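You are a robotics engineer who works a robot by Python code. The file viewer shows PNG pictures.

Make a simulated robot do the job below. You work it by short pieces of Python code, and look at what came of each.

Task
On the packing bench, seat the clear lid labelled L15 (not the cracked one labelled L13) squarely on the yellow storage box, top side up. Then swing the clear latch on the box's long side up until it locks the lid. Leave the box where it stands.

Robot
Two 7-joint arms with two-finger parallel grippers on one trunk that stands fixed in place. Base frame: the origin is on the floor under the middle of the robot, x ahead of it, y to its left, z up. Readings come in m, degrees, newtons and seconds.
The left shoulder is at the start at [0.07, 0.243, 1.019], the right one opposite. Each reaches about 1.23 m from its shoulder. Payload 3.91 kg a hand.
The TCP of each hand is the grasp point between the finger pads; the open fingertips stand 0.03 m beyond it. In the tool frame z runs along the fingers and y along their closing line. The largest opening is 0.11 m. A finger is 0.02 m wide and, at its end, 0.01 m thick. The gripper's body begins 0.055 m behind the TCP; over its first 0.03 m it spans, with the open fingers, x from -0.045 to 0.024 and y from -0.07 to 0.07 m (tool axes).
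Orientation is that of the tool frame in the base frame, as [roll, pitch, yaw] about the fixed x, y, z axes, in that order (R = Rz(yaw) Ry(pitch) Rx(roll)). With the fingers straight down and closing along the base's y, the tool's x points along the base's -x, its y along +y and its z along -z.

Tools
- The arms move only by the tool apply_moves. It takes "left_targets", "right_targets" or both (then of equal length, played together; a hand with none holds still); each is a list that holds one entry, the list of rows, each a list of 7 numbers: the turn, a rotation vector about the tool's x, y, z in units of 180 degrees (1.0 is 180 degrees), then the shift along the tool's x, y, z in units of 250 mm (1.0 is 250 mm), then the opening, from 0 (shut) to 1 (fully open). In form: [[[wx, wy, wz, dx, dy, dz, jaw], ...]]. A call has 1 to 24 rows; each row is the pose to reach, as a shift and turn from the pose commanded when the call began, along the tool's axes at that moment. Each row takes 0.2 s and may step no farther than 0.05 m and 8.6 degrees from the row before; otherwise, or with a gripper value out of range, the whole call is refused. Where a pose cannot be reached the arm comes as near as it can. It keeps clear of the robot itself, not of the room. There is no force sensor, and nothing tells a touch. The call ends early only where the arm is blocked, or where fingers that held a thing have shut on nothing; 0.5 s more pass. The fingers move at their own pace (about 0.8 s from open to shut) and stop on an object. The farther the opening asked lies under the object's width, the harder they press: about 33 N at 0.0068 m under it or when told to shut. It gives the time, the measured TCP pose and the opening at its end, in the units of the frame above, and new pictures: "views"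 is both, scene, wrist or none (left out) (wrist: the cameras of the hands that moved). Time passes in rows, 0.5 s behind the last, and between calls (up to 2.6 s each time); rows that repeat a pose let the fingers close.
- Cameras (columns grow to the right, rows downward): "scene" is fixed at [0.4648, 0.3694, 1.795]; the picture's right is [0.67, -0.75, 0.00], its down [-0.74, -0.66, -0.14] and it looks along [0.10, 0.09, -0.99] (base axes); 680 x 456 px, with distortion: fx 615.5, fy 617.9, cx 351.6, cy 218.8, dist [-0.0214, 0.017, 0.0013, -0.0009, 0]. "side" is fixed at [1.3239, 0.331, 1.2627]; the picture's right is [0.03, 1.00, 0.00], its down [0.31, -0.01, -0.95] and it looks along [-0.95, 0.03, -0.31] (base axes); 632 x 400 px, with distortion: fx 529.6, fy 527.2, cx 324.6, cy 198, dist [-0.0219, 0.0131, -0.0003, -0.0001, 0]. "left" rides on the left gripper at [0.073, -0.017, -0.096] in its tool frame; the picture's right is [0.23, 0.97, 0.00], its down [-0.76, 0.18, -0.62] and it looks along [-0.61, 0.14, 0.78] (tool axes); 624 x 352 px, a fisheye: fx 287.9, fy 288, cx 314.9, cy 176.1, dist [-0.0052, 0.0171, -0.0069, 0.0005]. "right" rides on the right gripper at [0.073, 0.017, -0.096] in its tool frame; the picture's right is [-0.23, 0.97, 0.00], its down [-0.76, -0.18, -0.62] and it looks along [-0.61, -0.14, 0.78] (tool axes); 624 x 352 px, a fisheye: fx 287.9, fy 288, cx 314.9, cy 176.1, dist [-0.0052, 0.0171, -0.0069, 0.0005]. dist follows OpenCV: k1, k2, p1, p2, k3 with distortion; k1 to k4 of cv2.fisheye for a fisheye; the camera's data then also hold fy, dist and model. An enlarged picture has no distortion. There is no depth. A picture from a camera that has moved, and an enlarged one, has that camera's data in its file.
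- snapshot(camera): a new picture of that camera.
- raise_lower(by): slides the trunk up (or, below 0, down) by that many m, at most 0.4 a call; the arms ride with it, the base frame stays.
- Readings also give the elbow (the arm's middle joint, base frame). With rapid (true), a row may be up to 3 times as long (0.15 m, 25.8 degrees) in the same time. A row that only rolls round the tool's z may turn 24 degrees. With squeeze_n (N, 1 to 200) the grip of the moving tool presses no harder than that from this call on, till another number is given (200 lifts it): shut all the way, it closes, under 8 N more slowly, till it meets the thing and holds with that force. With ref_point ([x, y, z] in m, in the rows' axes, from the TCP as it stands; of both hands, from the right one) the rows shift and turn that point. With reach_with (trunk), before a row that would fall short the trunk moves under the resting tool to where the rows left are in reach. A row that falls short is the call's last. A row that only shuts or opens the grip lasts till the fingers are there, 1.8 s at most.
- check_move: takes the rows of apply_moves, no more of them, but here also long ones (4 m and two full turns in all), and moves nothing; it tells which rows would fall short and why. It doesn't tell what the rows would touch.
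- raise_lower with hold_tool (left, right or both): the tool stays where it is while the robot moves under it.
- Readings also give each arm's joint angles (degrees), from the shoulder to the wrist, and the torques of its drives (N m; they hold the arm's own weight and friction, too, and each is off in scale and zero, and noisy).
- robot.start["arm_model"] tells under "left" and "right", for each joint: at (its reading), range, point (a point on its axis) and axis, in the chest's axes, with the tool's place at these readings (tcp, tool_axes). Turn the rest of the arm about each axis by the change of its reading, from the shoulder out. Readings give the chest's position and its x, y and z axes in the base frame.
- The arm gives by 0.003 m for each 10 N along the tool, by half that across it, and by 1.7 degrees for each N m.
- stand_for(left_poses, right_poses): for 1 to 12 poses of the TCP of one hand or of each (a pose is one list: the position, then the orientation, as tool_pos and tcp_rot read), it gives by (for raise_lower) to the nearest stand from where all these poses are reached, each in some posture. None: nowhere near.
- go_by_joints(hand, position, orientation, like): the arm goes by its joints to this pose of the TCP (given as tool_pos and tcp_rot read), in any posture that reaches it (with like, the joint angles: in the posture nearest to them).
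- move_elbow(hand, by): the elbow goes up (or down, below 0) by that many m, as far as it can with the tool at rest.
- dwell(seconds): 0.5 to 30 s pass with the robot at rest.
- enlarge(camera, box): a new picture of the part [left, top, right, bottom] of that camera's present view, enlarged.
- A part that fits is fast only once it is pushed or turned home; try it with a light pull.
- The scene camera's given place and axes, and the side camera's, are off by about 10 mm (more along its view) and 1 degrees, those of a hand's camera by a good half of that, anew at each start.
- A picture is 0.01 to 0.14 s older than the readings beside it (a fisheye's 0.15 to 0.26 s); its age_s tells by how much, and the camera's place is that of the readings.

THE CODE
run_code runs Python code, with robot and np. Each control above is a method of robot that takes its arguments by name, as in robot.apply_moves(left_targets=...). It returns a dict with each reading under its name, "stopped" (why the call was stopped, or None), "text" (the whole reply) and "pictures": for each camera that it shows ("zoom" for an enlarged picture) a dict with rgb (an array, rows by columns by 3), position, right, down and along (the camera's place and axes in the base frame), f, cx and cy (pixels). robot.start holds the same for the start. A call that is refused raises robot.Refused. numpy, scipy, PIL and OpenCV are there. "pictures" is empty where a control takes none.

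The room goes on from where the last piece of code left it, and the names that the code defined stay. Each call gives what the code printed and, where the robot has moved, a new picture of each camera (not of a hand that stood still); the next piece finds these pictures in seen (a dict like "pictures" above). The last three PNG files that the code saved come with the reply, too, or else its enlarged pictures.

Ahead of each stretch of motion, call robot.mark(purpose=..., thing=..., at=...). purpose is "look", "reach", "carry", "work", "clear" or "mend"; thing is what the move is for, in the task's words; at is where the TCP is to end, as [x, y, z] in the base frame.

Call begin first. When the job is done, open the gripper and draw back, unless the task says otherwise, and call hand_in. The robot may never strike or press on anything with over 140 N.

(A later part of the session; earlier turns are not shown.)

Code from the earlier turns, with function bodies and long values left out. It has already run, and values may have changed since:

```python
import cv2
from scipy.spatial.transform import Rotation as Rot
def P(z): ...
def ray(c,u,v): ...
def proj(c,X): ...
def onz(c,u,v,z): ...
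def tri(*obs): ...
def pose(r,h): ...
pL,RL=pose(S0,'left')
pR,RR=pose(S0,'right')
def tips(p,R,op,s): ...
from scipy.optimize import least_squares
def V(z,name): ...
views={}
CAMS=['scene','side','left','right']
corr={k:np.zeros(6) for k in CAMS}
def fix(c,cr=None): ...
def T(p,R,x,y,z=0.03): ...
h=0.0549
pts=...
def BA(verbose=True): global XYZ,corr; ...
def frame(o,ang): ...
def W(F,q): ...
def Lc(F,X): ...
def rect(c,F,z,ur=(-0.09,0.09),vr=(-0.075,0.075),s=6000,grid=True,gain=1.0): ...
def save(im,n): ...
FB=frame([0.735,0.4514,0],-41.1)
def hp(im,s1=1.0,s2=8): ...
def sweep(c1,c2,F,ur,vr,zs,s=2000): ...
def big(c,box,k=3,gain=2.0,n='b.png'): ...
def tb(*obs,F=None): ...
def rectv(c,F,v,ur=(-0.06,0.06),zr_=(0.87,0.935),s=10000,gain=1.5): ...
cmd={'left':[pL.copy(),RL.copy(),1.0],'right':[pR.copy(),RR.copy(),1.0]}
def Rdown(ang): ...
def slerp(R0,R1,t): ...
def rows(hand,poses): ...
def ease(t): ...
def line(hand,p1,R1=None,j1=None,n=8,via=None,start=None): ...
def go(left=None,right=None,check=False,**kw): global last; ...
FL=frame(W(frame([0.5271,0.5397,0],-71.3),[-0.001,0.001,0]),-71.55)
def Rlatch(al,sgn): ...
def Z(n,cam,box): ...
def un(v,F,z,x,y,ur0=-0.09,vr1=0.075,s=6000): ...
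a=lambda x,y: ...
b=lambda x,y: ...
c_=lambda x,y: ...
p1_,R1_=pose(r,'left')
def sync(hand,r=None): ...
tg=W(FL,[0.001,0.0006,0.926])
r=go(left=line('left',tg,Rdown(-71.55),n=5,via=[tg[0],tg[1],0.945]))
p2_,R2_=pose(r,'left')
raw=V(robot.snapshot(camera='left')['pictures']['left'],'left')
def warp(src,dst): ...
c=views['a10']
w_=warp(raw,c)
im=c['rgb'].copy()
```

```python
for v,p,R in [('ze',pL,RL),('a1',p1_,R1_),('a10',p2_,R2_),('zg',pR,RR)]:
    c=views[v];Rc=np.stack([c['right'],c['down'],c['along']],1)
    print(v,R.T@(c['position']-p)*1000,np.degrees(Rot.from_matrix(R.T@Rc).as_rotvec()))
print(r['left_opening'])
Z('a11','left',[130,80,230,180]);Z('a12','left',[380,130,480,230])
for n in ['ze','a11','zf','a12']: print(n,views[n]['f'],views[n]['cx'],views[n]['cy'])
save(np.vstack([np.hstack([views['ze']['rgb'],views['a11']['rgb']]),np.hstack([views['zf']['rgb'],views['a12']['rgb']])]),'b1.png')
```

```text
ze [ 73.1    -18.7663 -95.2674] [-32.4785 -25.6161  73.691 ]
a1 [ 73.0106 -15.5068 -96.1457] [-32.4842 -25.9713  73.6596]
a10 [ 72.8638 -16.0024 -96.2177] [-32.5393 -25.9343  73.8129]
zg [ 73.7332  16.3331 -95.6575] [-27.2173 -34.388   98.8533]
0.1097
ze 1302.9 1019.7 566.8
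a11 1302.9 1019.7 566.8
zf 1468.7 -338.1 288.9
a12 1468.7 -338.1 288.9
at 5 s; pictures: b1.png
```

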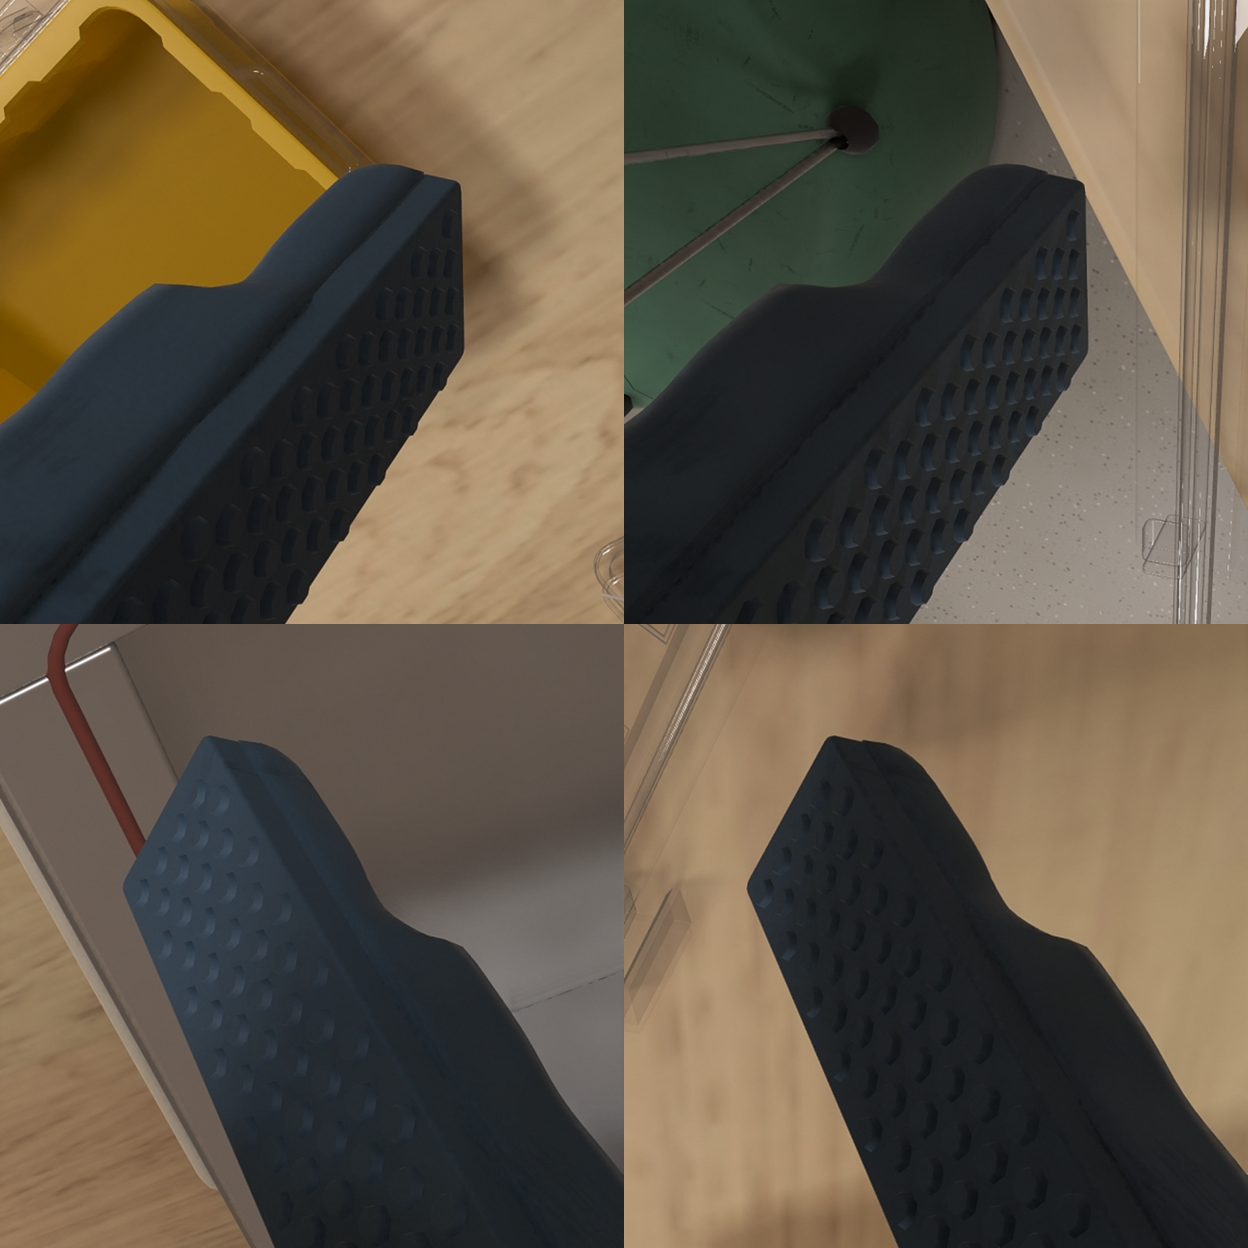

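```python
from scipy.sparse import lil_matrix
def orth(c):
    U,_,Wt=np.linalg.svd(np.stack([c['right'],c['down'],c['along']],1));return U@Wt
ST={}  # station: hand, reading p,R, cam-reported p,R , delta
NOM={'left':(np.array([0.073,-0.0168,-0.0959]),Rot.from_rotvec(np.radians([-32.5,-25.84,73.72])).as_matrix()),
     'right':(np.array([0.073,0.0168,-0.0959]),Rot.from_rotvec(np.radians([-27.2173,-34.388,98.8533])).as_matrix())}
def station(n,hand,p,R,c):
    Rt=orth(c)@NOM[hand][1].T
    ST[n]=dict(hand=hand,p=p,R=R,pc=c['position']-Rt@NOM[hand][0],Rc=Rt);par[n]=np.zeros(6)
par={k:corr[k].copy() for k in CAMS}
station('L0','left',pL,RL,views['ze']);station('R0','right',pR,RR,views['zg']);station('L1','left',p1_,R1_,views['a1']);station('L2','left',p2_,R2_,views['a10'])
for n,c in views.items():
    if c['name']=='right': c['st']='R0'
    if c['name']=='left': c['st']='L0' if n[0]=='z' else ('L1' if int(n[1:])<8 else 'L2')
def tool(s,pr=None):
    d=(pr or par)[s];return ST[s]['p']+d[:3],Rot.from_rotvec(d[3:]).as_matrix()@ST[s]['R']
def fix(c,pr=None):
    pr=pr or par;d=pr[c['name']]
    if c['name'] in NOM:
        p,R=tool(c['st'],pr);p0=p+R@NOM[c['name']][0];R0=R@NOM[c['name']][1]
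    else: p0=np.array(c['position']);R0=orth(c)
    o=dict(c);o['position']=p0+R0@d[:3];o['right'],o['down'],o['along']=(R0@Rot.from_rotvec(d[3:]).as_matrix()).T
    return o
KN=[('ze','L0',(.0103,-h),459,180,3),('ze','L0',(-.0103,-h),463,357,3),('zf','L0',(.0103,h),207,111,3),('zf','L0',(-.0103,h),123,265,3),
('zg','R0',(.0103,-h),423,134,3),('zg','R0',(-.0103,-h),501,282,3),('zh','R0',(.0103,h),126,183,3),('zh','R0',(-.0103,h),126,350,4),
('za','L0',(-.01,-h),135,326,3),('za','L0',(.01,h),450,309,2),('za','L0',(-.01,h),478,322,3),
('zb','R0',(.01,-h),173,309,2),('zb','R0',(-.01,-h),147,325,2),('zb','R0',(-.01,h),508,321,2),
('zc','L0',(.009,-h-.009),372,406,7),('zc','L0',(-.009,-h-.009),436,342,7),('zd','R0',(.009,h+.009),147,256,7),('zd','R0',(-.009,h+.009),207,177,7),
('a3','L1',(-.01,-h),180,104,1.5),('a3','L1',(.01,-h),228.5,97.5,1.5),('a9','L2',(-.01,-h),180.5,186.3,1.5),('a9','L2',(.01,-h),229,179.3,1.5)]
ZT=0.8805;TM=[]
def tmatch(v1,v2,F,ur,vr,s=2500,hw=22,sr=12,step=22,thr=0.8,mx=25):
    a_=rect(fix(views[v1]),F,ZT,ur,vr,s,False);b_=rect(fix(views[v2]),F,ZT,ur,vr,s,False)
    def ok(im):
        f=im.astype(float);return (f[...,0]-f[...,2]>22)&(f[...,2]>0.38*f[...,0])&(f[...,0]>60)
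    ma,mb=ok(a_),ok(b_);A,B=hp(a_,1.2,5),hp(b_,1.2,5);out=[]
    for y in range(hw+sr,A.shape[0]-hw-sr,step):
        for x in range(hw+sr,A.shape[1]-hw-sr,step):
            sl=(slice(y-hw-sr,y+hw+sr+1),slice(x-hw-sr,x+hw+sr+1))
            if ma[sl].mean()<0.999 or mb[sl].mean()<0.999: continue
            m=cv2.matchTemplate(B[sl],A[y-hw:y+hw+1,x-hw:x+hw+1],cv2.TM_CCOEFF_NORMED)
            j,i=np.unravel_index(m.argmax(),m.shape)
            if m.max()<thr or min(i,j)==0 or max(i,j)==2*sr: continue
            g=np.array([m[j,i+1]-m[j,i-1],m[j+1,i]-m[j-1,i]])/2;xy=(m[j+1,i+1]+m[j-1,i-1]-m[j+1,i-1]-m[j-1,i+1])/4
            Hh=np.array([[m[j,i+1]+m[j,i-1]-2*m[j,i],xy],[xy,m[j+1,i]+m[j-1,i]-2*m[j,i]]])
            if np.linalg.eigvalsh(Hh).max()>-0.008: continue
            d=np.array([i-sr,j-sr])-np.linalg.solve(Hh,g)
            q1=proj(fix(views[v1]),W(F,[ur[0]+x/s,vr[1]-y/s,ZT]))[0];q2=proj(fix(views[v2]),W(F,[ur[0]+(x+d[0])/s,vr[1]-(y+d[1])/s,ZT]))[0]
            out.append(np.r_[q1,q2])
    n=len(out)
    if n: out=np.array(out)[np.unique(np.linspace(0,n-1,min(n,mx)).astype(int))];TM.append((v1,v2,out))
    print(v1,v2,n,end='; ')
def onzv(c,q,z):
    d=((q[:,0]-c['cx'])/c['f'])[:,None]*c['right']+((q[:,1]-c['cy'])/c['f'])[:,None]*c['down']+c['along']
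    return c['position']+d*((z-c['position'][2])/d[:,2])[:,None]
for v1,v2 in [('z1','a1'),('z1','a10'),('a1','a10'),('z1','zi'),('a1','zi'),('z1','z4')]: tmatch(v1,v2,FL,(-0.1,0.12),(-0.08,0.16))
for v1,v2 in [('zp','zq'),('zp','zi'),('zp','z7'),('z2','z3'),('zk','z8'),('zk','zj'),('z2','zr'),('z2','z6'),('zp','z6'),('z2','zl'),('z2','z7'),('zp','z8')]: tmatch(v1,v2,FB,(-0.22,0.16),(-0.14,0.26))
def BA(verbose=True,sr=0.001,sc=0.001):
    global par,XYZ,ZT
    names=list(pts);keys=list(par);K=6*len(keys)
    x0=np.concatenate([par[k] for k in keys]+[[ZT]]+[tri(*[(fix(views[o[0]]),o[1],o[2]) for o in pts[n]])[0] for n in names])
    used={k[0] for k in KN}|{o[0] for n in names for o in pts[n]}|{v for t in TM for v in t[:2]}
    def res(x,lab=False):
        pr={k:x[6*i:6*i+6] for i,k in enumerate(keys)}
        cs={n:fix(views[n],pr) for n in used};r=[];L=[]
        for k in CAMS:
            s=(0.01,0.017) if k in('scene','side') else (0.004,0.009)
            r+=[pr[k][:3]/s[0],pr[k][3:]/s[1]]
        tl={s:tool(s,pr) for s in ST}
        for s in ST:
            p,R=tl[s];r+=[pr[s][:3]/sr,pr[s][3:]/0.0026,(p-ST[s]['pc'])/sc,Rot.from_matrix(R@ST[s]['Rc'].T).as_rotvec()/0.0026]
        for v,s,q,u,w,sg in KN:
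            e=(proj(cs[v],T(*tl[s],*q))[0]-[u,w]);r.append(e/sg);L.append((v,'known',e))
        for i,n in enumerate(names):
            X=x[K+1+3*i:K+4+3*i]
            for o in pts[n]:
                e=proj(cs[o[0]],X)[0]-o[1:3];r.append(e/(o[3] if len(o)>3 else 1.5));L.append((o[0],n,e))
        for v1,v2,m in TM:
            e=(onzv(cs[v1],m[:,:2],x[K])-onzv(cs[v2],m[:,2:],x[K]))[:,:2];r.append(e.ravel()/0.00025)
            if lab: print(v1,v2,'%.2f'%(np.median(np.linalg.norm(e,axis=1))*1000),end='; ')
        return L if lab else np.concatenate(r)
    s=least_squares(res,x0,loss='soft_l1',f_scale=2,x_scale=0.001,max_nfev=12,ftol=1e-5)
    par={k:s.x[6*i:6*i+6] for i,k in enumerate(keys)};ZT=s.x[K]
    XYZ={n:s.x[K+1+3*i:K+4+3*i] for i,n in enumerate(names)}
    print('\nZT',ZT)
    for k in keys:
        print(k,(par[k][:3]*1000).round(2),np.degrees(par[k][3:]).round(2),*(['| vs cam',((tool(k)[0]-ST[k]['pc'])*1000).round(2),np.degrees(Rot.from_matrix(tool(k)[1]@ST[k]['Rc'].T).as_rotvec()).round(2)] if k in ST else []))
    if verbose:
        for v,n,e in res(s.x,True):
            if np.linalg.norm(e)>3: print('res',v,n,e.round(1))
import time;t=time.time();BA();print(time.time()-t)
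print({n:(Lc(FL,XYZ[n])*1000).round(1).tolist() for n in XYZ if n[0]=='e' or n.endswith('15')})
print('tool',Lc(FL,tool('L2')[0]))
save(rect(fix(views['a10']),FL,ZT+0.0055,gain=1.5),'b1.png')
```

```text
z1 a1 36; z1 a10 28; a1 a10 58; z1 zi 56; a1 zi 21; z1 z4 21; zp zq 195; zp zi 85; zp z7 17; z2 z3 9; zk z8 50; zk zj 15; z2 zr 0; z2 z6 20; zp z6 107; z2 zl 1; z2 z7 8; zp z8 62; 
ZT 0.8805229917094128
scene [-1.07 16.4   9.18] [-0.47  0.61  0.21]
side [-0.65 -5.2   7.8 ] [0.63 0.22 0.21]
left [1.06 0.51 3.95] [ 0.16  0.76 -0.04]
right [-0.34  4.52 -5.23] [-0.41  0.09  0.43]
L0 [ 0.35 -0.99 -0.19] [0.09 0.18 0.03] | vs cam [0.75 0.71 0.62] [ 0.01  0.01 -0.06]
R0 [-0.08  0.75  0.14] [-0.02  0.07 -0.03] | vs cam [0.66 1.22 0.39] [-0.02  0.07 -0.03]
L1 [ 2.03 -0.04  0.33] [0.02 0.05 0.01] | vs cam [ 0.9  -0.28 -0.  ] [ 0.13 -0.01 -0.  ]
L2 [1.17 0.03 3.23] [-0.08 -0.19  0.01] | vs cam [0.44 0.1  2.82] [-0.01 -0.15  0.13]
z1 a1 0.16; z1 a10 0.28; a1 a10 0.49; z1 zi 0.15; a1 zi 0.27; z1 z4 0.10; zp zq 0.11; zp zi 0.09; zp z7 0.09; z2 z3 0.09; zk z8 0.09; zk zj 0.05; z2 z6 0.09; zp z6 0.06; z2 zl 0.18; z2 z7 0.08; zp z8 0.03; res ze known [ 5.1 -1.9]
res ze known [5.  3.1]
res zf known [-5.4 -6.9]
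res zf known [-10.2   1.9]
res zg known [ 0.8 -4.5]
res zg known [6.7 3.5]
res zh known [-6.2 -2.7]
res zh known [-5.6  3.4]
res za known [-4.7 -0.4]
res zb known [ 2.3 -2.3]
res zc known [-4.7  0.2]
res zd known [ 5.7 -3.8]
res zd known [5.9 2.1]
res a9 known [-0.1 -5.5]
res a9 known [ 1.2 -6.5]
res z7 p1 [0.8 4.2]
res zk C13 [-3.1 -0.1]
res z8 C13 [-4.   0.9]
res z8 D13 [-3.3 -1. ]
6.605674505233765
{'A15': [-63.9, 11.1, 899.9], 'B15': [-45.5, 11.2, 899.8], 'C15': [-45.5, -9.1, 900.0], 'D15': [-63.8, -9.2, 899.8], 'e1': [49.8, 37.0, 901.3], 'e2': [20.4, 17.4, 900.4], 'e3': [48.5, -34.2, 899.9], 'e4': [-45.4, -31.1, 900.0], 'e5': [-35.5, 19.4, 900.5], 'e6': [20.1, -10.8, 900.6]}
tool [0.0013 0.0012 0.9302]
at 5 s; pictures: b1.png
```

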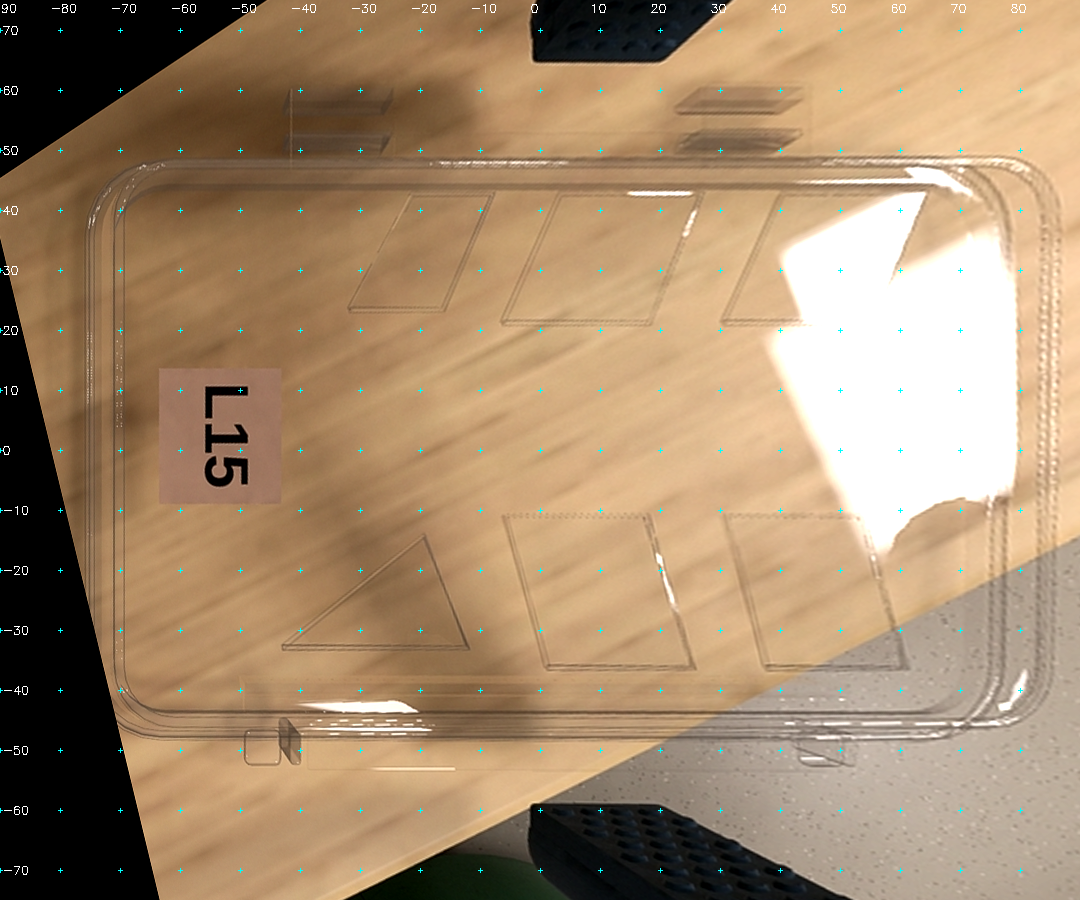

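```python
Z('a13','left',[170,0,450,230]);views['a13']['st']='L2'
for n in ['a8','a10','a13']:
    A=hp(views['a8']['rgb'])[60:260,280:480];B=hp(views[n]['rgb'])[60:260,280:480]
    print(n,views[n]['age_s'],cv2.phaseCorrelate(A,B),views[n]['f'],views[n]['cx'],views[n]['cy'])
for n in ['a1','a2','a4','a6','zi']: print(n,views[n]['age_s'],views[n]['f'],views[n]['cx'],views[n]['cy'])
for v1,v2,m in TM[:5]:
    X1=Lc(FL,onzv(fix(views[v1]),m[:,:2],ZT));X2=Lc(FL,onzv(fix(views[v2]),m[:,2:],ZT))
    print(v1,v2);print(np.c_[X1[:,:2]*1000,(X2-X1)[:,:2]*1000].round(1).tolist())
```

```text
a8 0.191 ((-1.029007989927777e-09, 2.9558577807620168e-12), 0.9999987604596914) 506.6 325.1 456.9
a10 0.191 ((0.006185697697659975, 0.002262768174887242), 1.0025802307486533) 506.6 325.1 456.9
a13 0.191 ((0.003076724615624471, -0.002731924155753518), 1.0044013698101044) 506.6 325.1 456.9
a1 0.206 669.9 279.7 515.8
a2 0.206 1340.4 627.4 986.7
a4 0.206 953.4 6.0 574.4
a6 0.206 1692.9 -195.3 689.6
zi 0.192 939.2 709.8 892.0
z1 a1
[[-7.4, 75.5, -0.1, 0.1], [71.7, 75.4, 0.0, 0.0], [80.5, 75.4, 0.1, 0.0], [-7.4, 66.7, 0.1, 0.1], [54.1, 66.6, 0.9, 0.4], [71.7, 66.6, -0.1, -0.0], [80.4, 66.6, 0.2, 0.1], [-51.4, 31.7, -0.3, -0.1], [-25.1, 14.0, -0.1, -0.0], [1.3, 14.0, 1.3, 0.7], [10.1, 14.0, 0.5, 0.3], [-16.3, 5.2, 0.2, 0.1], [-7.5, 5.2, -0.1, -0.0], [1.3, 5.2, -0.1, -0.0], [18.8, 5.2, -0.1, 0.0], [27.6, 5.2, -0.1, -0.0], [45.2, 5.1, 0.1, -0.1], [54.0, 5.1, -0.7, -0.4], [-25.1, -3.5, 0.1, 0.1], [-16.3, -3.6, 0.1, 0.1], [10.0, -3.6, -0.2, -0.0], [18.8, -3.6, 0.6, 0.4], [54.0, -3.7, 0.3, 0.0], [18.8, -12.4, 0.7, 0.4], [10.0, -21.2, 0.4, 0.2]]
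z1 a10
[[71.7, 84.2, -0.0, -0.0], [80.5, 84.1, 0.1, 0.0], [62.9, 75.4, -0.2, -0.2], [71.7, 75.4, -0.2, -0.1], [80.5, 75.4, -0.0, -0.1], [62.9, 66.6, -0.2, -0.1], [71.7, 66.6, -0.2, -0.1], [80.4, 66.6, 0.0, 0.0], [-51.4, 31.7, -0.3, -0.2], [-33.9, 14.0, 0.7, 0.4], [-25.1, 14.0, -0.0, -0.0], [-16.3, 14.0, -0.3, -0.2], [-7.5, 14.0, -0.6, -0.3], [1.3, 14.0, -1.1, -0.6], [10.1, 14.0, -1.1, -0.6], [-33.9, 5.3, 0.9, 0.5], [-16.3, 5.2, -0.3, -0.0], [-7.5, 5.2, -0.2, -0.1], [1.3, 5.2, -0.3, -0.1], [10.0, 5.2, -0.3, -0.1], [18.8, 5.2, -0.3, -0.0], [27.6, 5.2, -0.3, -0.1], [-33.9, -3.5, 0.7, 0.4], [-25.1, -3.5, -0.3, 0.0], [-7.5, -3.6, -0.0, -0.0]]
a1 a10
[[72.1, 77.0, -0.2, -0.1], [54.4, 68.2, 0.5, 0.3], [72.1, 68.2, 0.0, -0.0], [-25.0, 41.7, 0.2, -0.2], [-51.5, 32.8, -0.3, -0.2], [-33.8, 32.8, 0.5, 0.3], [-7.3, 32.8, 1.2, 0.4], [-33.8, 24.0, 0.3, 0.2], [-7.3, 24.0, 1.1, 0.6], [10.3, 24.0, 0.2, 0.2], [-25.0, 15.1, -0.2, -0.2], [1.5, 15.1, 0.6, 0.2], [19.1, 15.1, 0.1, 0.1], [-25.0, 6.3, -0.1, 0.0], [1.5, 6.3, -0.6, -0.3], [19.1, 6.3, -0.4, -0.2], [-25.0, -2.6, 0.1, 0.2], [-7.3, -2.5, 0.5, 0.1], [10.3, -2.5, -0.4, -0.1], [-16.2, -11.4, 0.6, 0.3], [1.5, -11.4, 1.0, 0.5], [-33.8, -20.2, -0.1, -0.0], [-7.3, -20.2, 0.8, 0.4], [36.7, -20.1, 1.7, 1.0], [-25.0, -29.0, -1.5, -0.8]]
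z1 zi
[[71.7, 110.5, 0.1, 0.1], [71.7, 101.7, -0.1, -0.0], [80.5, 92.9, -0.2, -0.0], [19.0, 84.3, -0.1, 0.1], [45.3, 84.2, -0.0, 0.1], [62.9, 84.2, -0.0, 0.1], [80.5, 84.1, -0.1, 0.0], [10.2, 75.5, -0.1, 0.1], [36.5, 75.4, -0.0, 0.1], [54.1, 75.4, 0.0, 0.1], [71.7, 75.4, -0.0, 0.0], [-16.2, 66.7, 1.0, 0.5], [1.3, 66.7, -0.1, 0.1], [18.9, 66.7, 0.3, 0.2], [71.7, 66.6, 0.0, 0.1], [89.2, 66.6, -0.1, 0.0], [-33.8, 58.0, 0.8, -0.3], [-16.2, 58.0, 0.7, 0.1], [10.1, 57.9, -0.5, -0.2], [36.5, 57.9, 1.8, -0.3], [80.4, 57.8, -0.0, 0.1], [-51.4, 31.7, -0.2, 0.1], [-25.1, 14.0, -0.3, -0.0], [-7.5, 14.0, -0.2, 0.0], [54.0, 5.1, -0.2, 0.0]]
a1 zi
[[-7.3, 77.1, -0.0, -0.0], [72.1, 77.0, -0.0, 0.0], [80.9, 77.0, -0.0, 0.1], [-16.2, 68.2, -0.2, -0.3], [-7.3, 68.2, -0.2, -0.0], [63.2, 68.2, 0.1, 0.1], [72.1, 68.2, 0.1, 0.1], [80.9, 68.2, -0.2, -0.0], [-7.3, 59.4, 0.5, 0.4], [10.3, 59.4, 0.6, 0.5], [-42.7, 32.8, -0.3, -0.0], [-7.3, 32.8, 0.5, 0.1], [1.5, 32.8, -0.2, -0.2], [10.3, 32.8, -0.6, -0.3], [-7.3, 24.0, 0.4, 0.3], [1.5, 24.0, -0.1, 0.0], [-33.8, 15.1, -0.1, 0.0], [-25.0, 15.1, -0.5, -0.2], [-16.2, 15.1, -0.5, -0.1], [-7.3, 15.1, 0.0, 0.1], [1.5, 15.1, -0.5, -0.1]]
at 5 s; pictures: 054_zoom.png
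```

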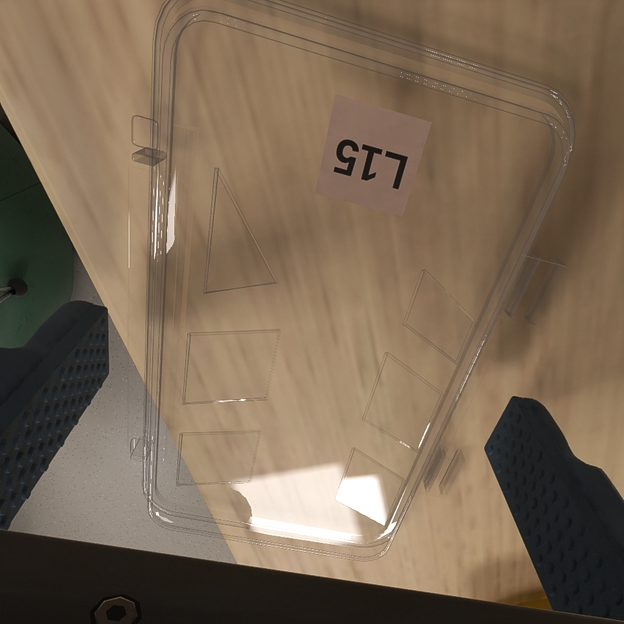

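```python
r=robot.dwell(seconds=0.5);last=r;print(r['time'],r['left_tool_pos'],r['left_tcp_rot'])
Z('a14','left',[170,0,450,230]);views['a14']['st']='L2'
A=hp(views['a8']['rgb'])[60:260,280:480];B=hp(views['a14']['rgb'])[60:260,280:480]
print(cv2.phaseCorrelate(A,B),views['a14']['position'],views['a14']['age_s'])
Z('a15','side',[380,215,500,295])
big(views['a15'],[0,0,632,400],2,1.8,'b3.png');save(views['a14']['rgb'],'b1.png')
```

```text
5.7 [0.5282, 0.5401, 0.9271] [-179.8, 0.0, 108.3]
((1.4603076389174703, 1.6088504047905303), 0.9138746555328369) [0.4904 0.6042 1.0234] 0.203
at 6 s; pictures: scene, side, b3.png, b1.png
```

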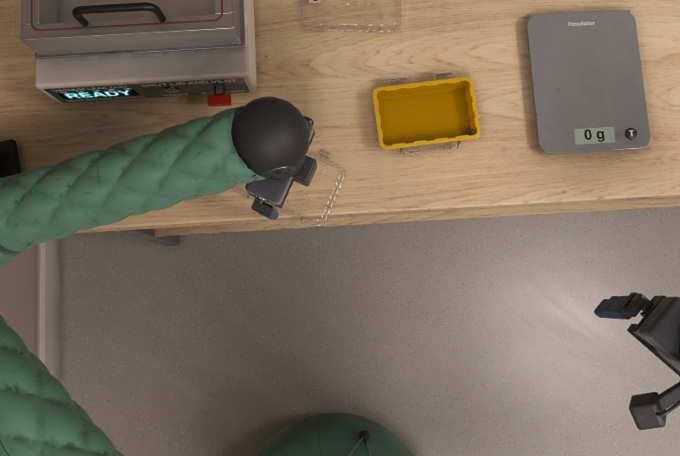

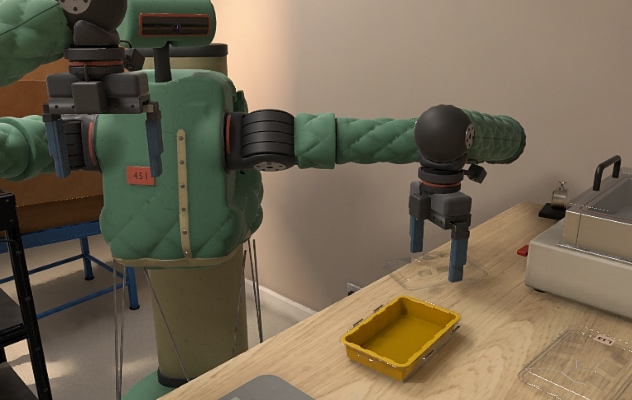

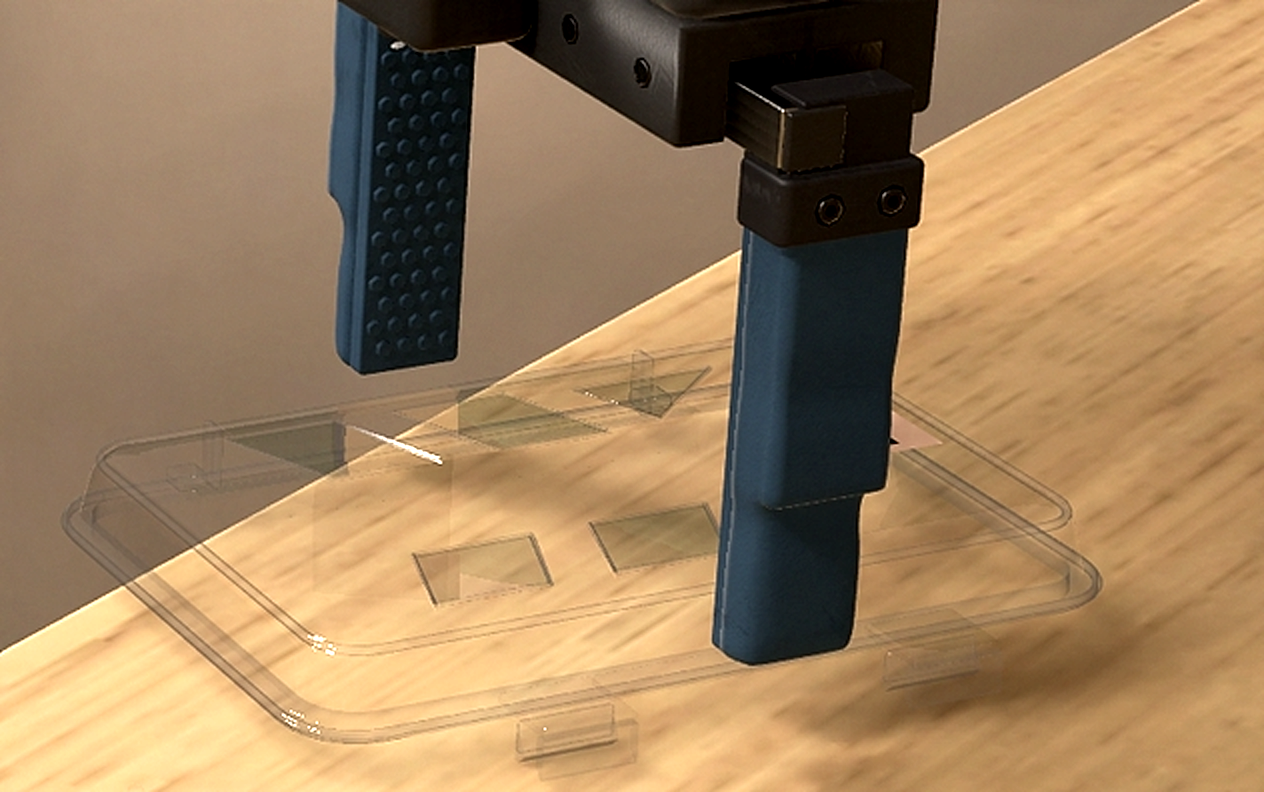

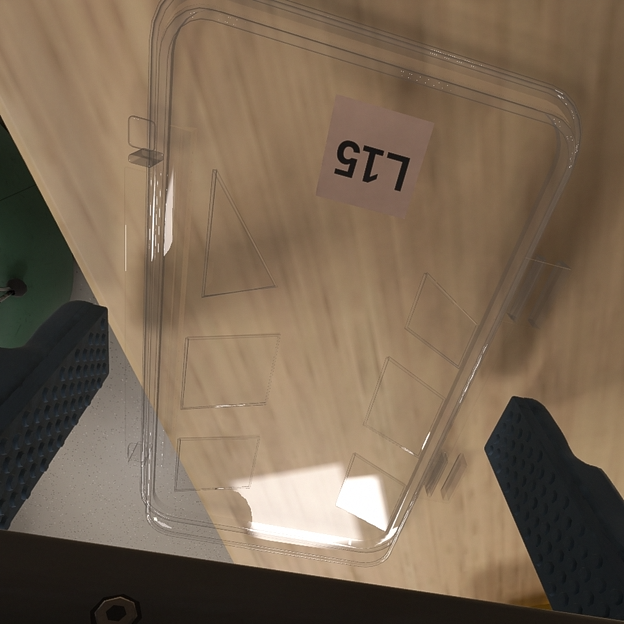

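```python
TM[:]=[t for t in TM if 'a10' not in t[:2]]
ST['L2']['pc']+=0;par['L2']=np.zeros(6)
for v1,v2 in [('z1','a14'),('a1','a14'),('zi','a14')]: tmatch(v1,v2,FL,(-0.1,0.12),(-0.08,0.16))
pts['A15'].append(('a14',434,122,1));pts['B15'].append(('a14',404,218,1));pts['C15'].append(('a14',316,196,1));pts['D15'].append(('a14',336,95,1))
KN=[(v,s,(q[0],q[1]+np.sign(q[1])*0.0005),u,w,g) for v,s,q,u,w,g in KN]
BA()
print({n:(Lc(FL,XYZ[n])*1000).round(1).tolist() for n in XYZ if n[0]=='e' or n.endswith('15')})
print('tool',Lc(FL,tool('L2')[0]),np.degrees(Rot.from_matrix(tool('L2')[1]@Rdown(-71.55).T).as_rotvec()))
save(rect(fix(views['a14']),FL,ZT+0.0075,gain=1.5),'b1.png')
```

```text
z1 a14 30; a1 a14 62; zi a14 21; 
ZT 0.8801906512814588
scene [-0.88 18.57 10.25] [-0.38  0.57  0.14]
side [ 0.11 -5.23  8.72] [0.62 0.15 0.19]
left [0.57 0.64 4.08] [ 0.26  0.88 -0.04]
right [-0.12  4.59 -5.79] [-0.39  0.01  0.37]
L0 [-0.61 -1.05 -0.26] [0.04 0.1  0.02] | vs cam [-0.2   0.65  0.55] [-0.04 -0.07 -0.08]
R0 [-0.66  0.76 -0.45] [ 0.04  0.   -0.01] | vs cam [ 0.07  1.22 -0.21] [ 0.04  0.   -0.01]
L1 [ 1.37 -0.28  0.19] [-0.06  0.11  0.02] | vs cam [ 0.24 -0.52 -0.15] [0.06 0.05 0.  ]
L2 [ 0.45 -0.33  0.42] [-0.03 -0.11 -0.02] | vs cam [-0.28 -0.26  0.01] [ 0.04 -0.07  0.09]
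z1 a1 0.18; z1 zi 0.14; a1 zi 0.31; z1 z4 0.10; zp zq 0.11; zp zi 0.06; zp z7 0.09; z2 z3 0.08; zk z8 0.09; zk zj 0.05; z2 z6 0.05; zp z6 0.05; z2 zl 0.19; z2 z7 0.06; zp z8 0.04; z1 a14 0.16; a1 a14 0.62; zi a14 0.25; res ze known [1.1 2.9]
res zf known [ 1.  -4.6]
res zf known [-4.4  4.1]
res zg known [-1.3 -3.2]
res zg known [4.3 4.1]
res zh known [-3.1 -2. ]
res zh known [-2.7  3.6]
res zc known [-4.  -1.1]
res zd known [ 3.9 -6.5]
res zd known [ 4.3 -0.6]
res z7 p1 [0.9 4. ]
res zk C13 [-3.1 -0. ]
res z8 C13 [-4.1  0.8]
res z8 D13 [-3.4 -1.1]
{'A15': [-64.0, 10.1, 899.4], 'B15': [-45.6, 10.1, 899.3], 'C15': [-45.5, -10.1, 899.5], 'D15': [-63.9, -10.3, 899.4], 'e1': [49.7, 36.1, 901.0], 'e2': [20.4, 16.5, 900.1], 'e3': [48.5, -35.1, 899.6], 'e4': [-45.3, -32.1, 899.6], 'e5': [-35.5, 18.4, 900.1], 'e6': [20.1, -11.7, 900.3]}
tool [0.0014 0.0004 0.9274] [ 0.0021  0.1158 -0.1701]
at 6 s; pictures: b1.png
```

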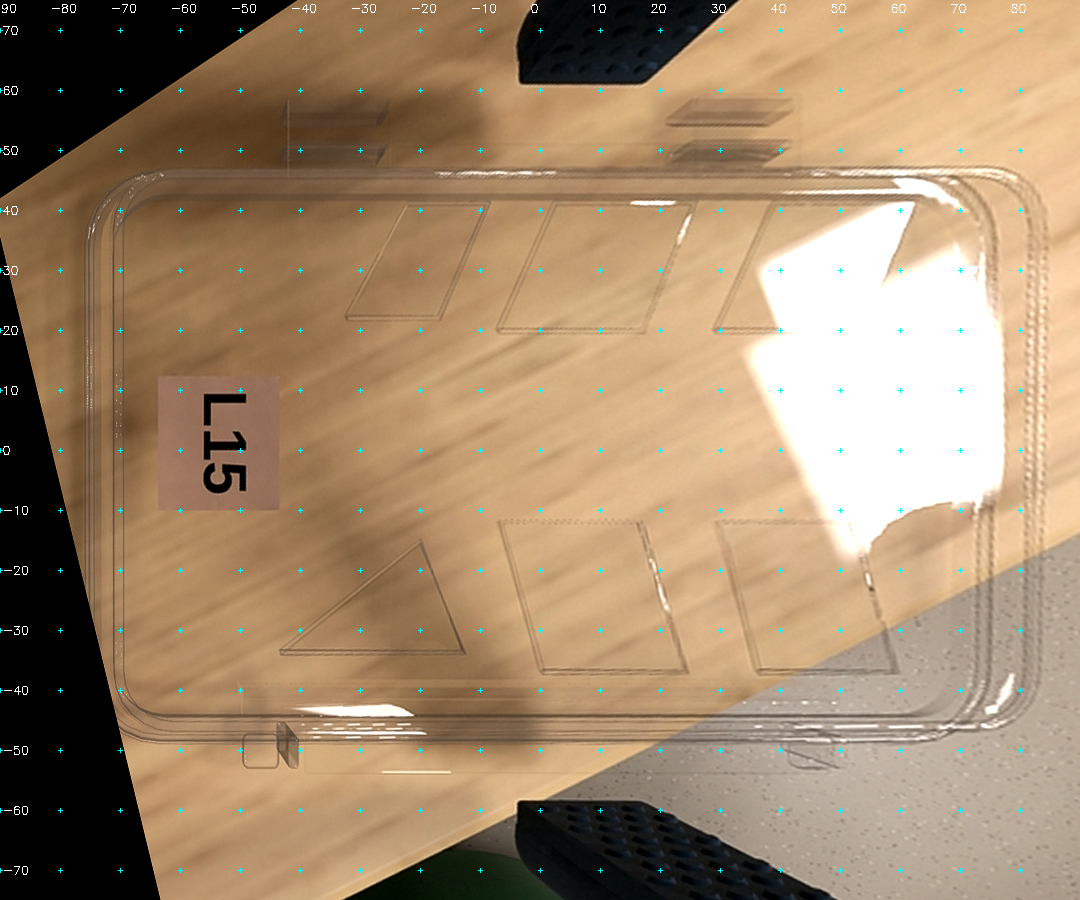

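```python
def synct(hand,s): cmd[hand][0],cmd[hand][1]=[x.copy() for x in tool(s)]
synct('left','L2')
FL1=frame(W(FL,[0.0005,-0.0009,0]),-71.55)
LID={n:Lc(FL1,XYZ[n])-[0,0,ZT] for n in XYZ if n[0]=='e' or n.endswith('15')}
tg=W(FL1,[0,0,0.9146])
pl=line('left',tg,Rdown(-71.55),n=4,via=[tg[0],tg[1],0.925])
pl.append((pl[-1][0],pl[-1][1],0.0))
r=go(left=pl,squeeze_n=20)
Z('b1','left',[170,0,450,230]);views['b1']['st']='L3';station('L3','left',*pose(r,'left'),views['b1'])
Z('b2','side',[380,215,500,295])
print(Lc(FL1,pose(r,'left')[0]),Lc(FL1,ST['L3']['pc']))
save(rect(fix(views['b1']),FL1,ZT+0.0055,gain=1.5),'b1.png');big(views['b2'],[0,0,632,400],2,1.8,'b3.png');
```

```text
left pos [0.5283 0.5406 0.9125] err mm [ 1.3  0.4 -2.1] rot err [-0.25 -0.19 -0.15] open 0.1028 
 q [119.9, 91.7, -108.0, 125.4, 95.8, -99.6, -37.4] tau [17.21, -18.97, 18.12, -1.29, 0.13, 0.05, -0.15]
stopped None t 7.5
[0.     0.0013 0.9125] [-0.0004  0.0006  0.9121]
at 8 s; pictures: scene, left, side, b1.png, b3.png
```

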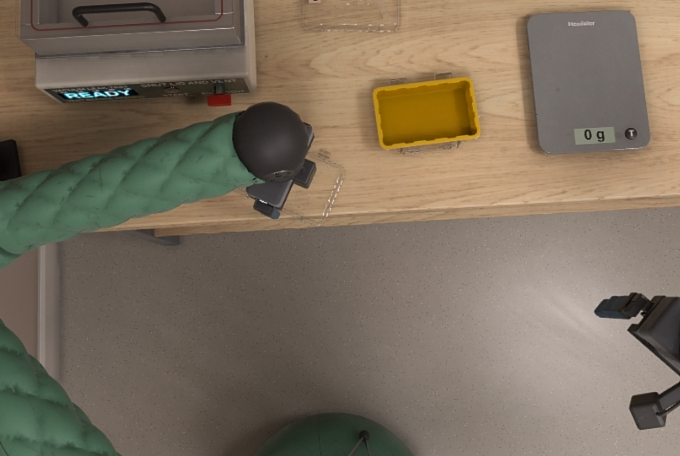

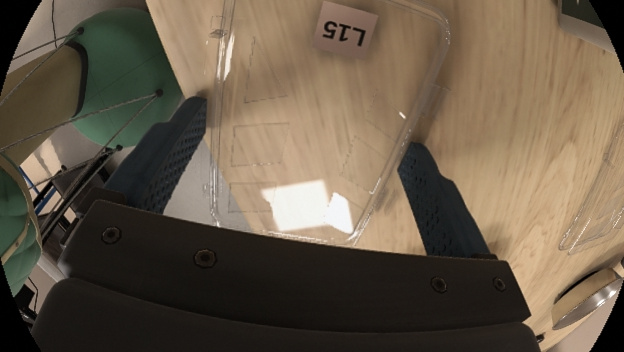

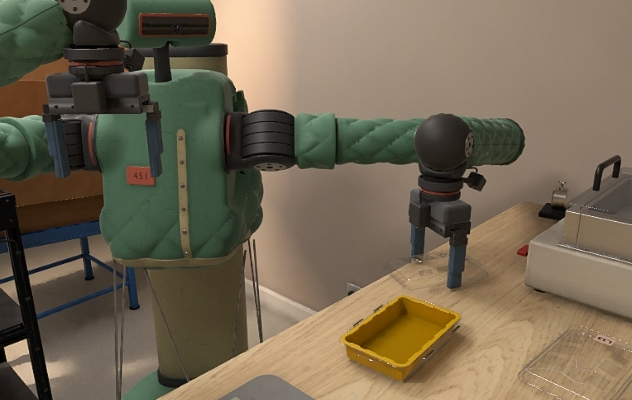

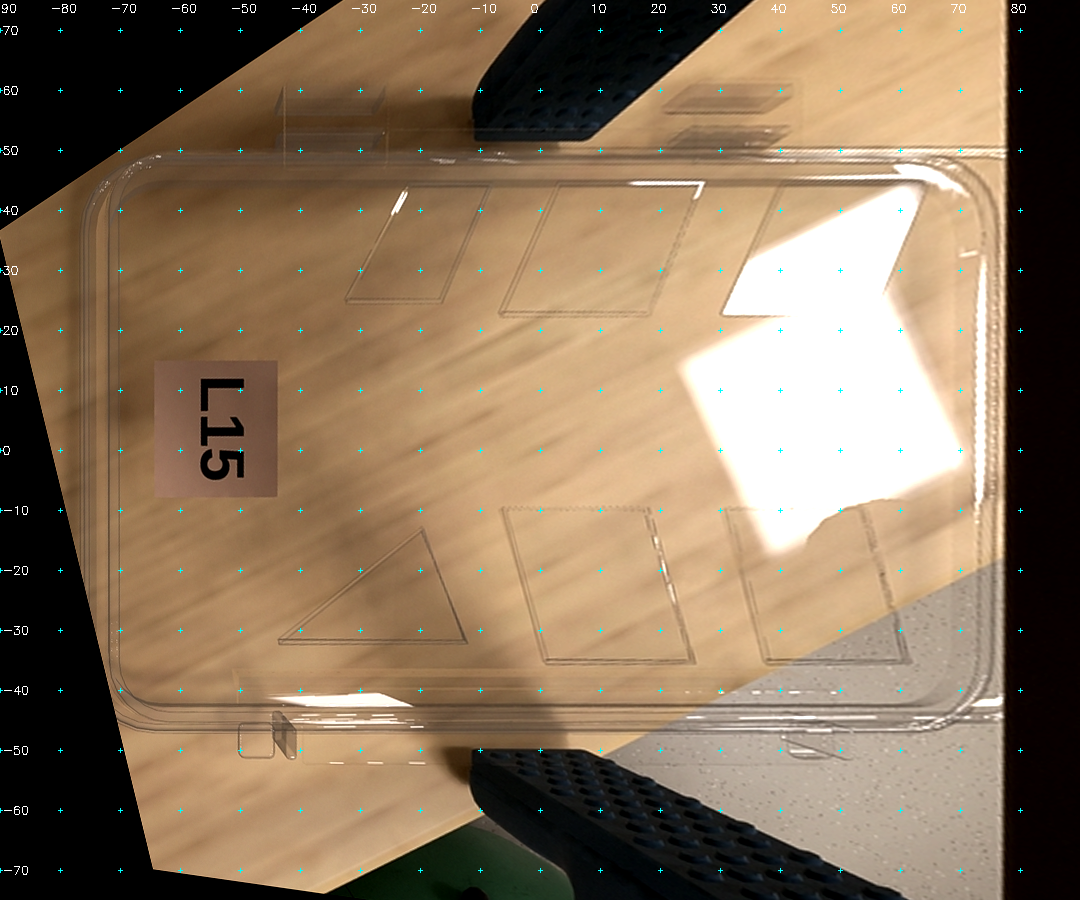

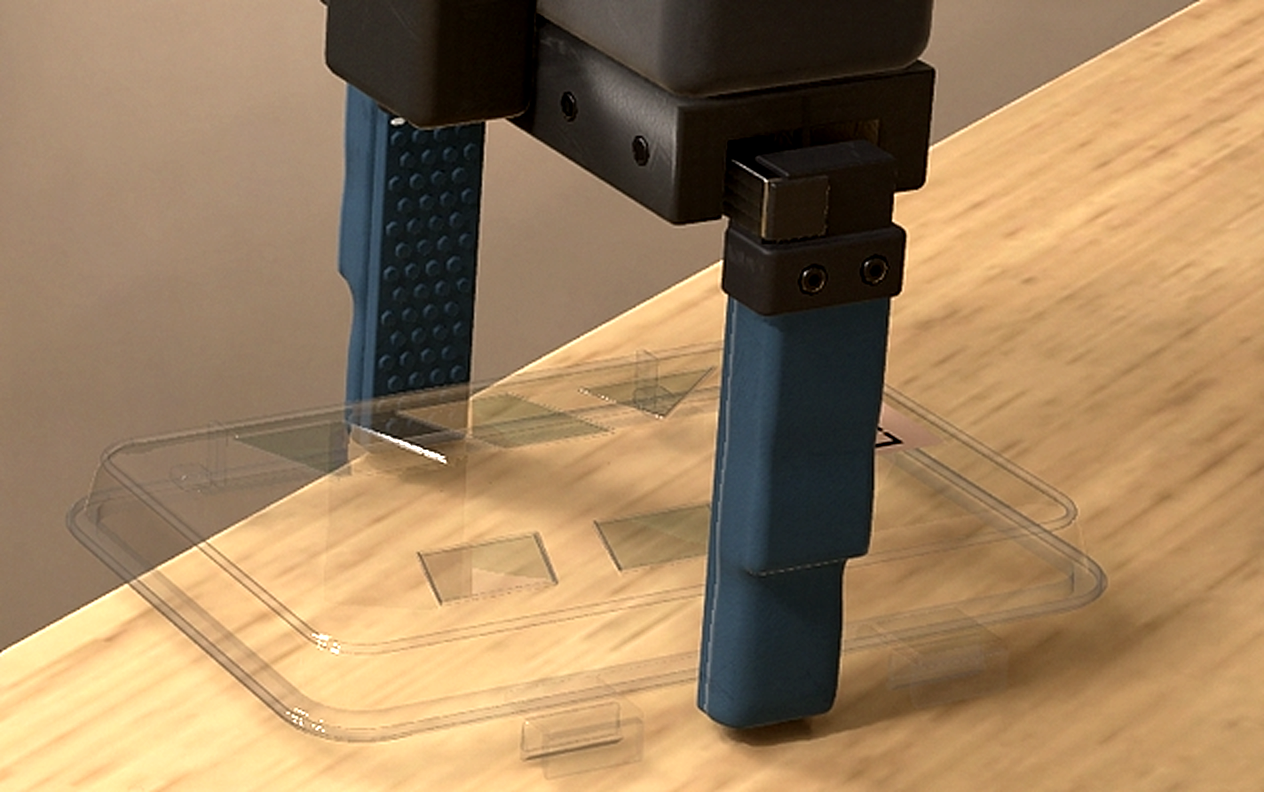

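```python
def boxframe():
    H=np.array([XYZ['h%d'%i] for i in(1,2,3,4)]);Pn=np.array([XYZ['p%d'%i] for i in(1,2,3,4)])
    d=(H[3]-H[0])+(Pn[3]-Pn[0]);w=H.mean(0)-Pn.mean(0)
    a1=np.degrees(np.arctan2(d[1],d[0]));a2=np.degrees(np.arctan2(w[1],w[0]))-90
    F=frame(list((H.mean(0)+Pn.mean(0))[:2]/2)+[0],(a1+a2)/2);print(a1,a2,H.mean(0),Pn.mean(0))
    return frame(W(F,[0,-0.0013,0]),(a1+a2)/2),(a1+a2)/2
FB,AB=boxframe();print(FB[0],AB)
sync('left');p0,R0,j0=cmd['left']
tg=W(FB,[0,0,0.956])
def bez3(hand,c1,c2,p1,R1,j1,n,rt=(0,1)):
    p0,R0,j0=cmd[hand];out=[]
    for i in range(1,n+1):
        t=ease(i/n);s=ease(np.clip((i/n-rt[0])/(rt[1]-rt[0]),0,1))
        out.append(((1-t)**3*p0+3*t*(1-t)**2*np.array(c1)+3*t*t*(1-t)*np.array(c2)+t**3*np.array(p1),slerp(R0,R1,s),j0+(j1-j0)*s))
    return out
Rt=frame([0,0,0],AB+71.7)[1]@R0
pl=bez3('left',p0+[0,0,0.085],tg+[0,0,0.04],tg,Rt,0.0,15,(0.15,0.95))
go(left=pl,check=True)
robot.mark(purpose='carry',thing='clear lid labelled L15',at=[float(x) for x in W(FB,[0,0,0.9355])])
r=go(left=pl)
def settle(n,hand,cam_box):
    global last
    last=robot.dwell(seconds=0.5);c=Z(n,hand,cam_box);c['st']=n;station(n,hand,*pose(last,hand),c)
    print(n,'read',(Lc(FB,ST[n]['p'])*1000).round(1),'cam',(Lc(FB,ST[n]['pc'])*1000).round(1),last[hand+'_opening'])
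settle('L4','left',[170,0,450,230])
```

```text
-40.9808492266221 -40.91230140642098 [0.7692 0.4922 0.9082] [0.6986 0.4107 0.9056]
[0.7331 0.4505 0.    ] -40.94657531652154
every row is in reach
left pos [0.7334 0.4507 0.9565] err mm [0.3 0.2 0.5] rot err [ 0.27  0.16 -0.15] open 0.1027 
 q [116.2, 65.6, -108.1, 104.5, 101.2, -92.8, -3.6] tau [35.06, -14.57, 20.28, -2.78, 0.06, 0.04, -0.05]
stopped None t 10.8
L4 read [  0.1   0.4 956.5] cam [ -0.1  -0.7 956.6] 0.1027
at 11 s; pictures: scene, left, side, 066_zoom.png
```

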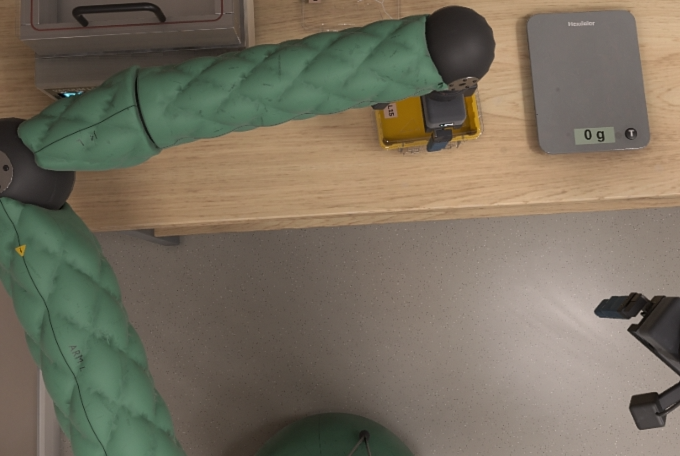

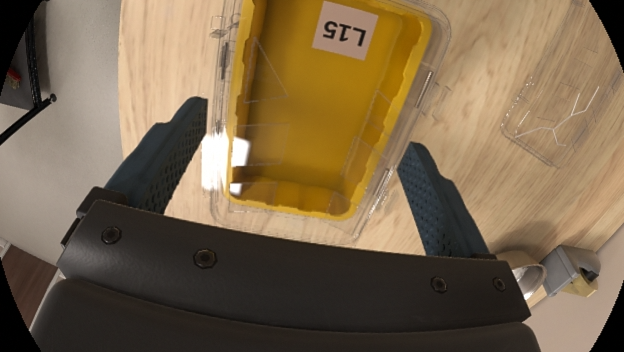

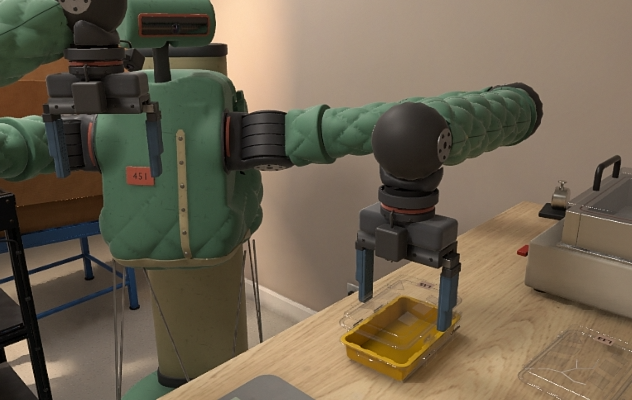

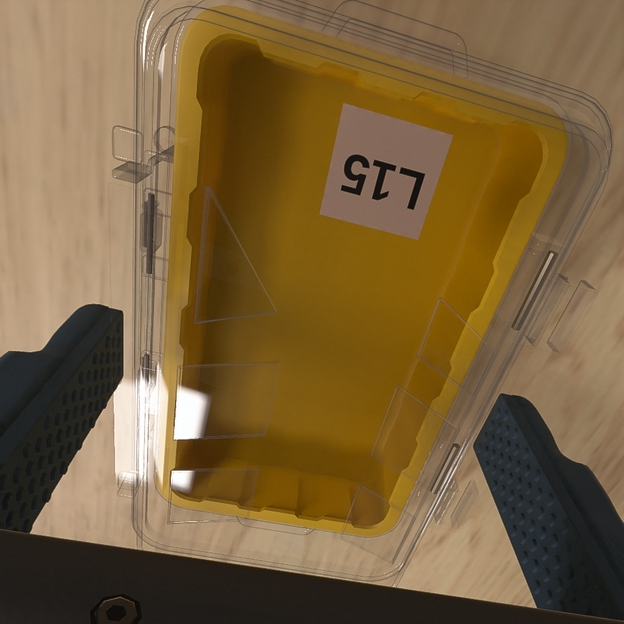

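```python
Z('c1','side',[330,265,480,385]);Z('c2','scene',[370,90,490,165])
pts['h1'].append(('L4',555,252.5,1));pts['h2'].append(('L4',516,329,1));pts['h3'].append(('L4',457,444,1));pts['h4'].append(('L4',433,492,1.5))
pts['p1'].append(('L4',151,194,1));pts['p2'].append(('L4',149,274,1));pts['p3'].append(('L4',146.5,354,1.5))
tmatch('z2','L4',FB,(-0.1,0.1),(-0.1,0.1),thr=0.7)
BA()
FB,AB=boxframe()
print('tool',Lc(FB,tool('L4')[0]),np.degrees(Rot.from_matrix(FB[1].T@tool('L4')[1]@Rdown(0).T).as_rotvec()))
save(rect(fix(views['L4']),FB,0.9087,gain=1.5),'b1.png')
save(rect(fix(views['L4']),FB,tool('L4')[0][2]-0.0268,gain=1.5),'b2.png')
big(views['c1'],[0,0,632,400],2,1.8,'b3.png');
print(cv2.phaseCorrelate(hp(views['b1']['rgb'])[140:220,335:430],hp(views['L4']['rgb'])[140:220,335:430]))
```

```text
z2 L4 0; 
ZT 0.8799610326070965
scene [-0.69 18.43  9.96] [-0.38  0.57  0.13]
side [ 0.46 -5.    7.98] [0.62 0.13 0.19]
left [0.54 0.64 3.97] [ 0.27  0.89 -0.06]
right [-0.13  4.6  -5.81] [-0.39  0.02  0.36]
L0 [-0.37 -0.8  -0.35] [0.05 0.1  0.02] | vs cam [0.04 0.89 0.47] [-0.04 -0.07 -0.08]
R0 [-0.31  0.67 -0.51] [ 0.03 -0.   -0.  ] | vs cam [ 0.42  1.14 -0.27] [ 0.03 -0.   -0.  ]
L1 [ 1.6  -0.15  0.01] [-0.06  0.11  0.02] | vs cam [ 0.47 -0.39 -0.33] [0.06 0.05 0.  ]
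L2 [ 0.68 -0.2   0.22] [-0.03 -0.1  -0.02] | vs cam [-0.05 -0.13 -0.19] [ 0.04 -0.07  0.09]
L3 [-0.41  0.11 -0.2 ] [ 0.16  0.03 -0.05] | vs cam [ 0.41 -0.11  0.2 ] [-0.16 -0.03  0.05]
L4 [-1.54 -0.75  0.58] [0.   0.07 0.06] | vs cam [-0.73 -0.08  0.48] [-0.02 -0.05 -0.04]
z1 a1 0.18; z1 zi 0.14; a1 zi 0.30; z1 z4 0.10; zp zq 0.11; zp zi 0.06; zp z7 0.09; z2 z3 0.08; zk z8 0.09; zk zj 0.05; z2 z6 0.05; zp z6 0.05; z2 zl 0.18; z2 z7 0.06; zp z8 0.04; z1 a14 0.16; a1 a14 0.62; zi a14 0.25; res ze known [ 1.8 -2.5]
res ze known [1.5 2.9]
res zf known [ 0.6 -4.2]
res zf known [-4.8  4.4]
res zg known [-1.3 -3.5]
res zg known [4.2 3.8]
res zh known [-3.3 -2.1]
res zh known [-2.9  3.5]
res zc known [-4.2 -1.2]
res zd known [ 3.9 -6.2]
res zd known [ 4.3 -0.3]
res z7 p1 [1.  4.3]
res zk C13 [-3.1 -0. ]
res z8 C13 [-4.1  0.8]
res z8 D13 [-3.4 -1.1]
-41.049410013904115 -40.86182329137514 [0.7696 0.4924 0.908 ] [0.699  0.4109 0.9054]
tool [-0.0007 -0.0016  0.9571] [ 0.0545 -0.0481 -0.1853]
((0.48697263591093787, -0.015751569129498932), 0.9180822234290341)
at 11 s; pictures: b1.png, b2.png, b3.png
```

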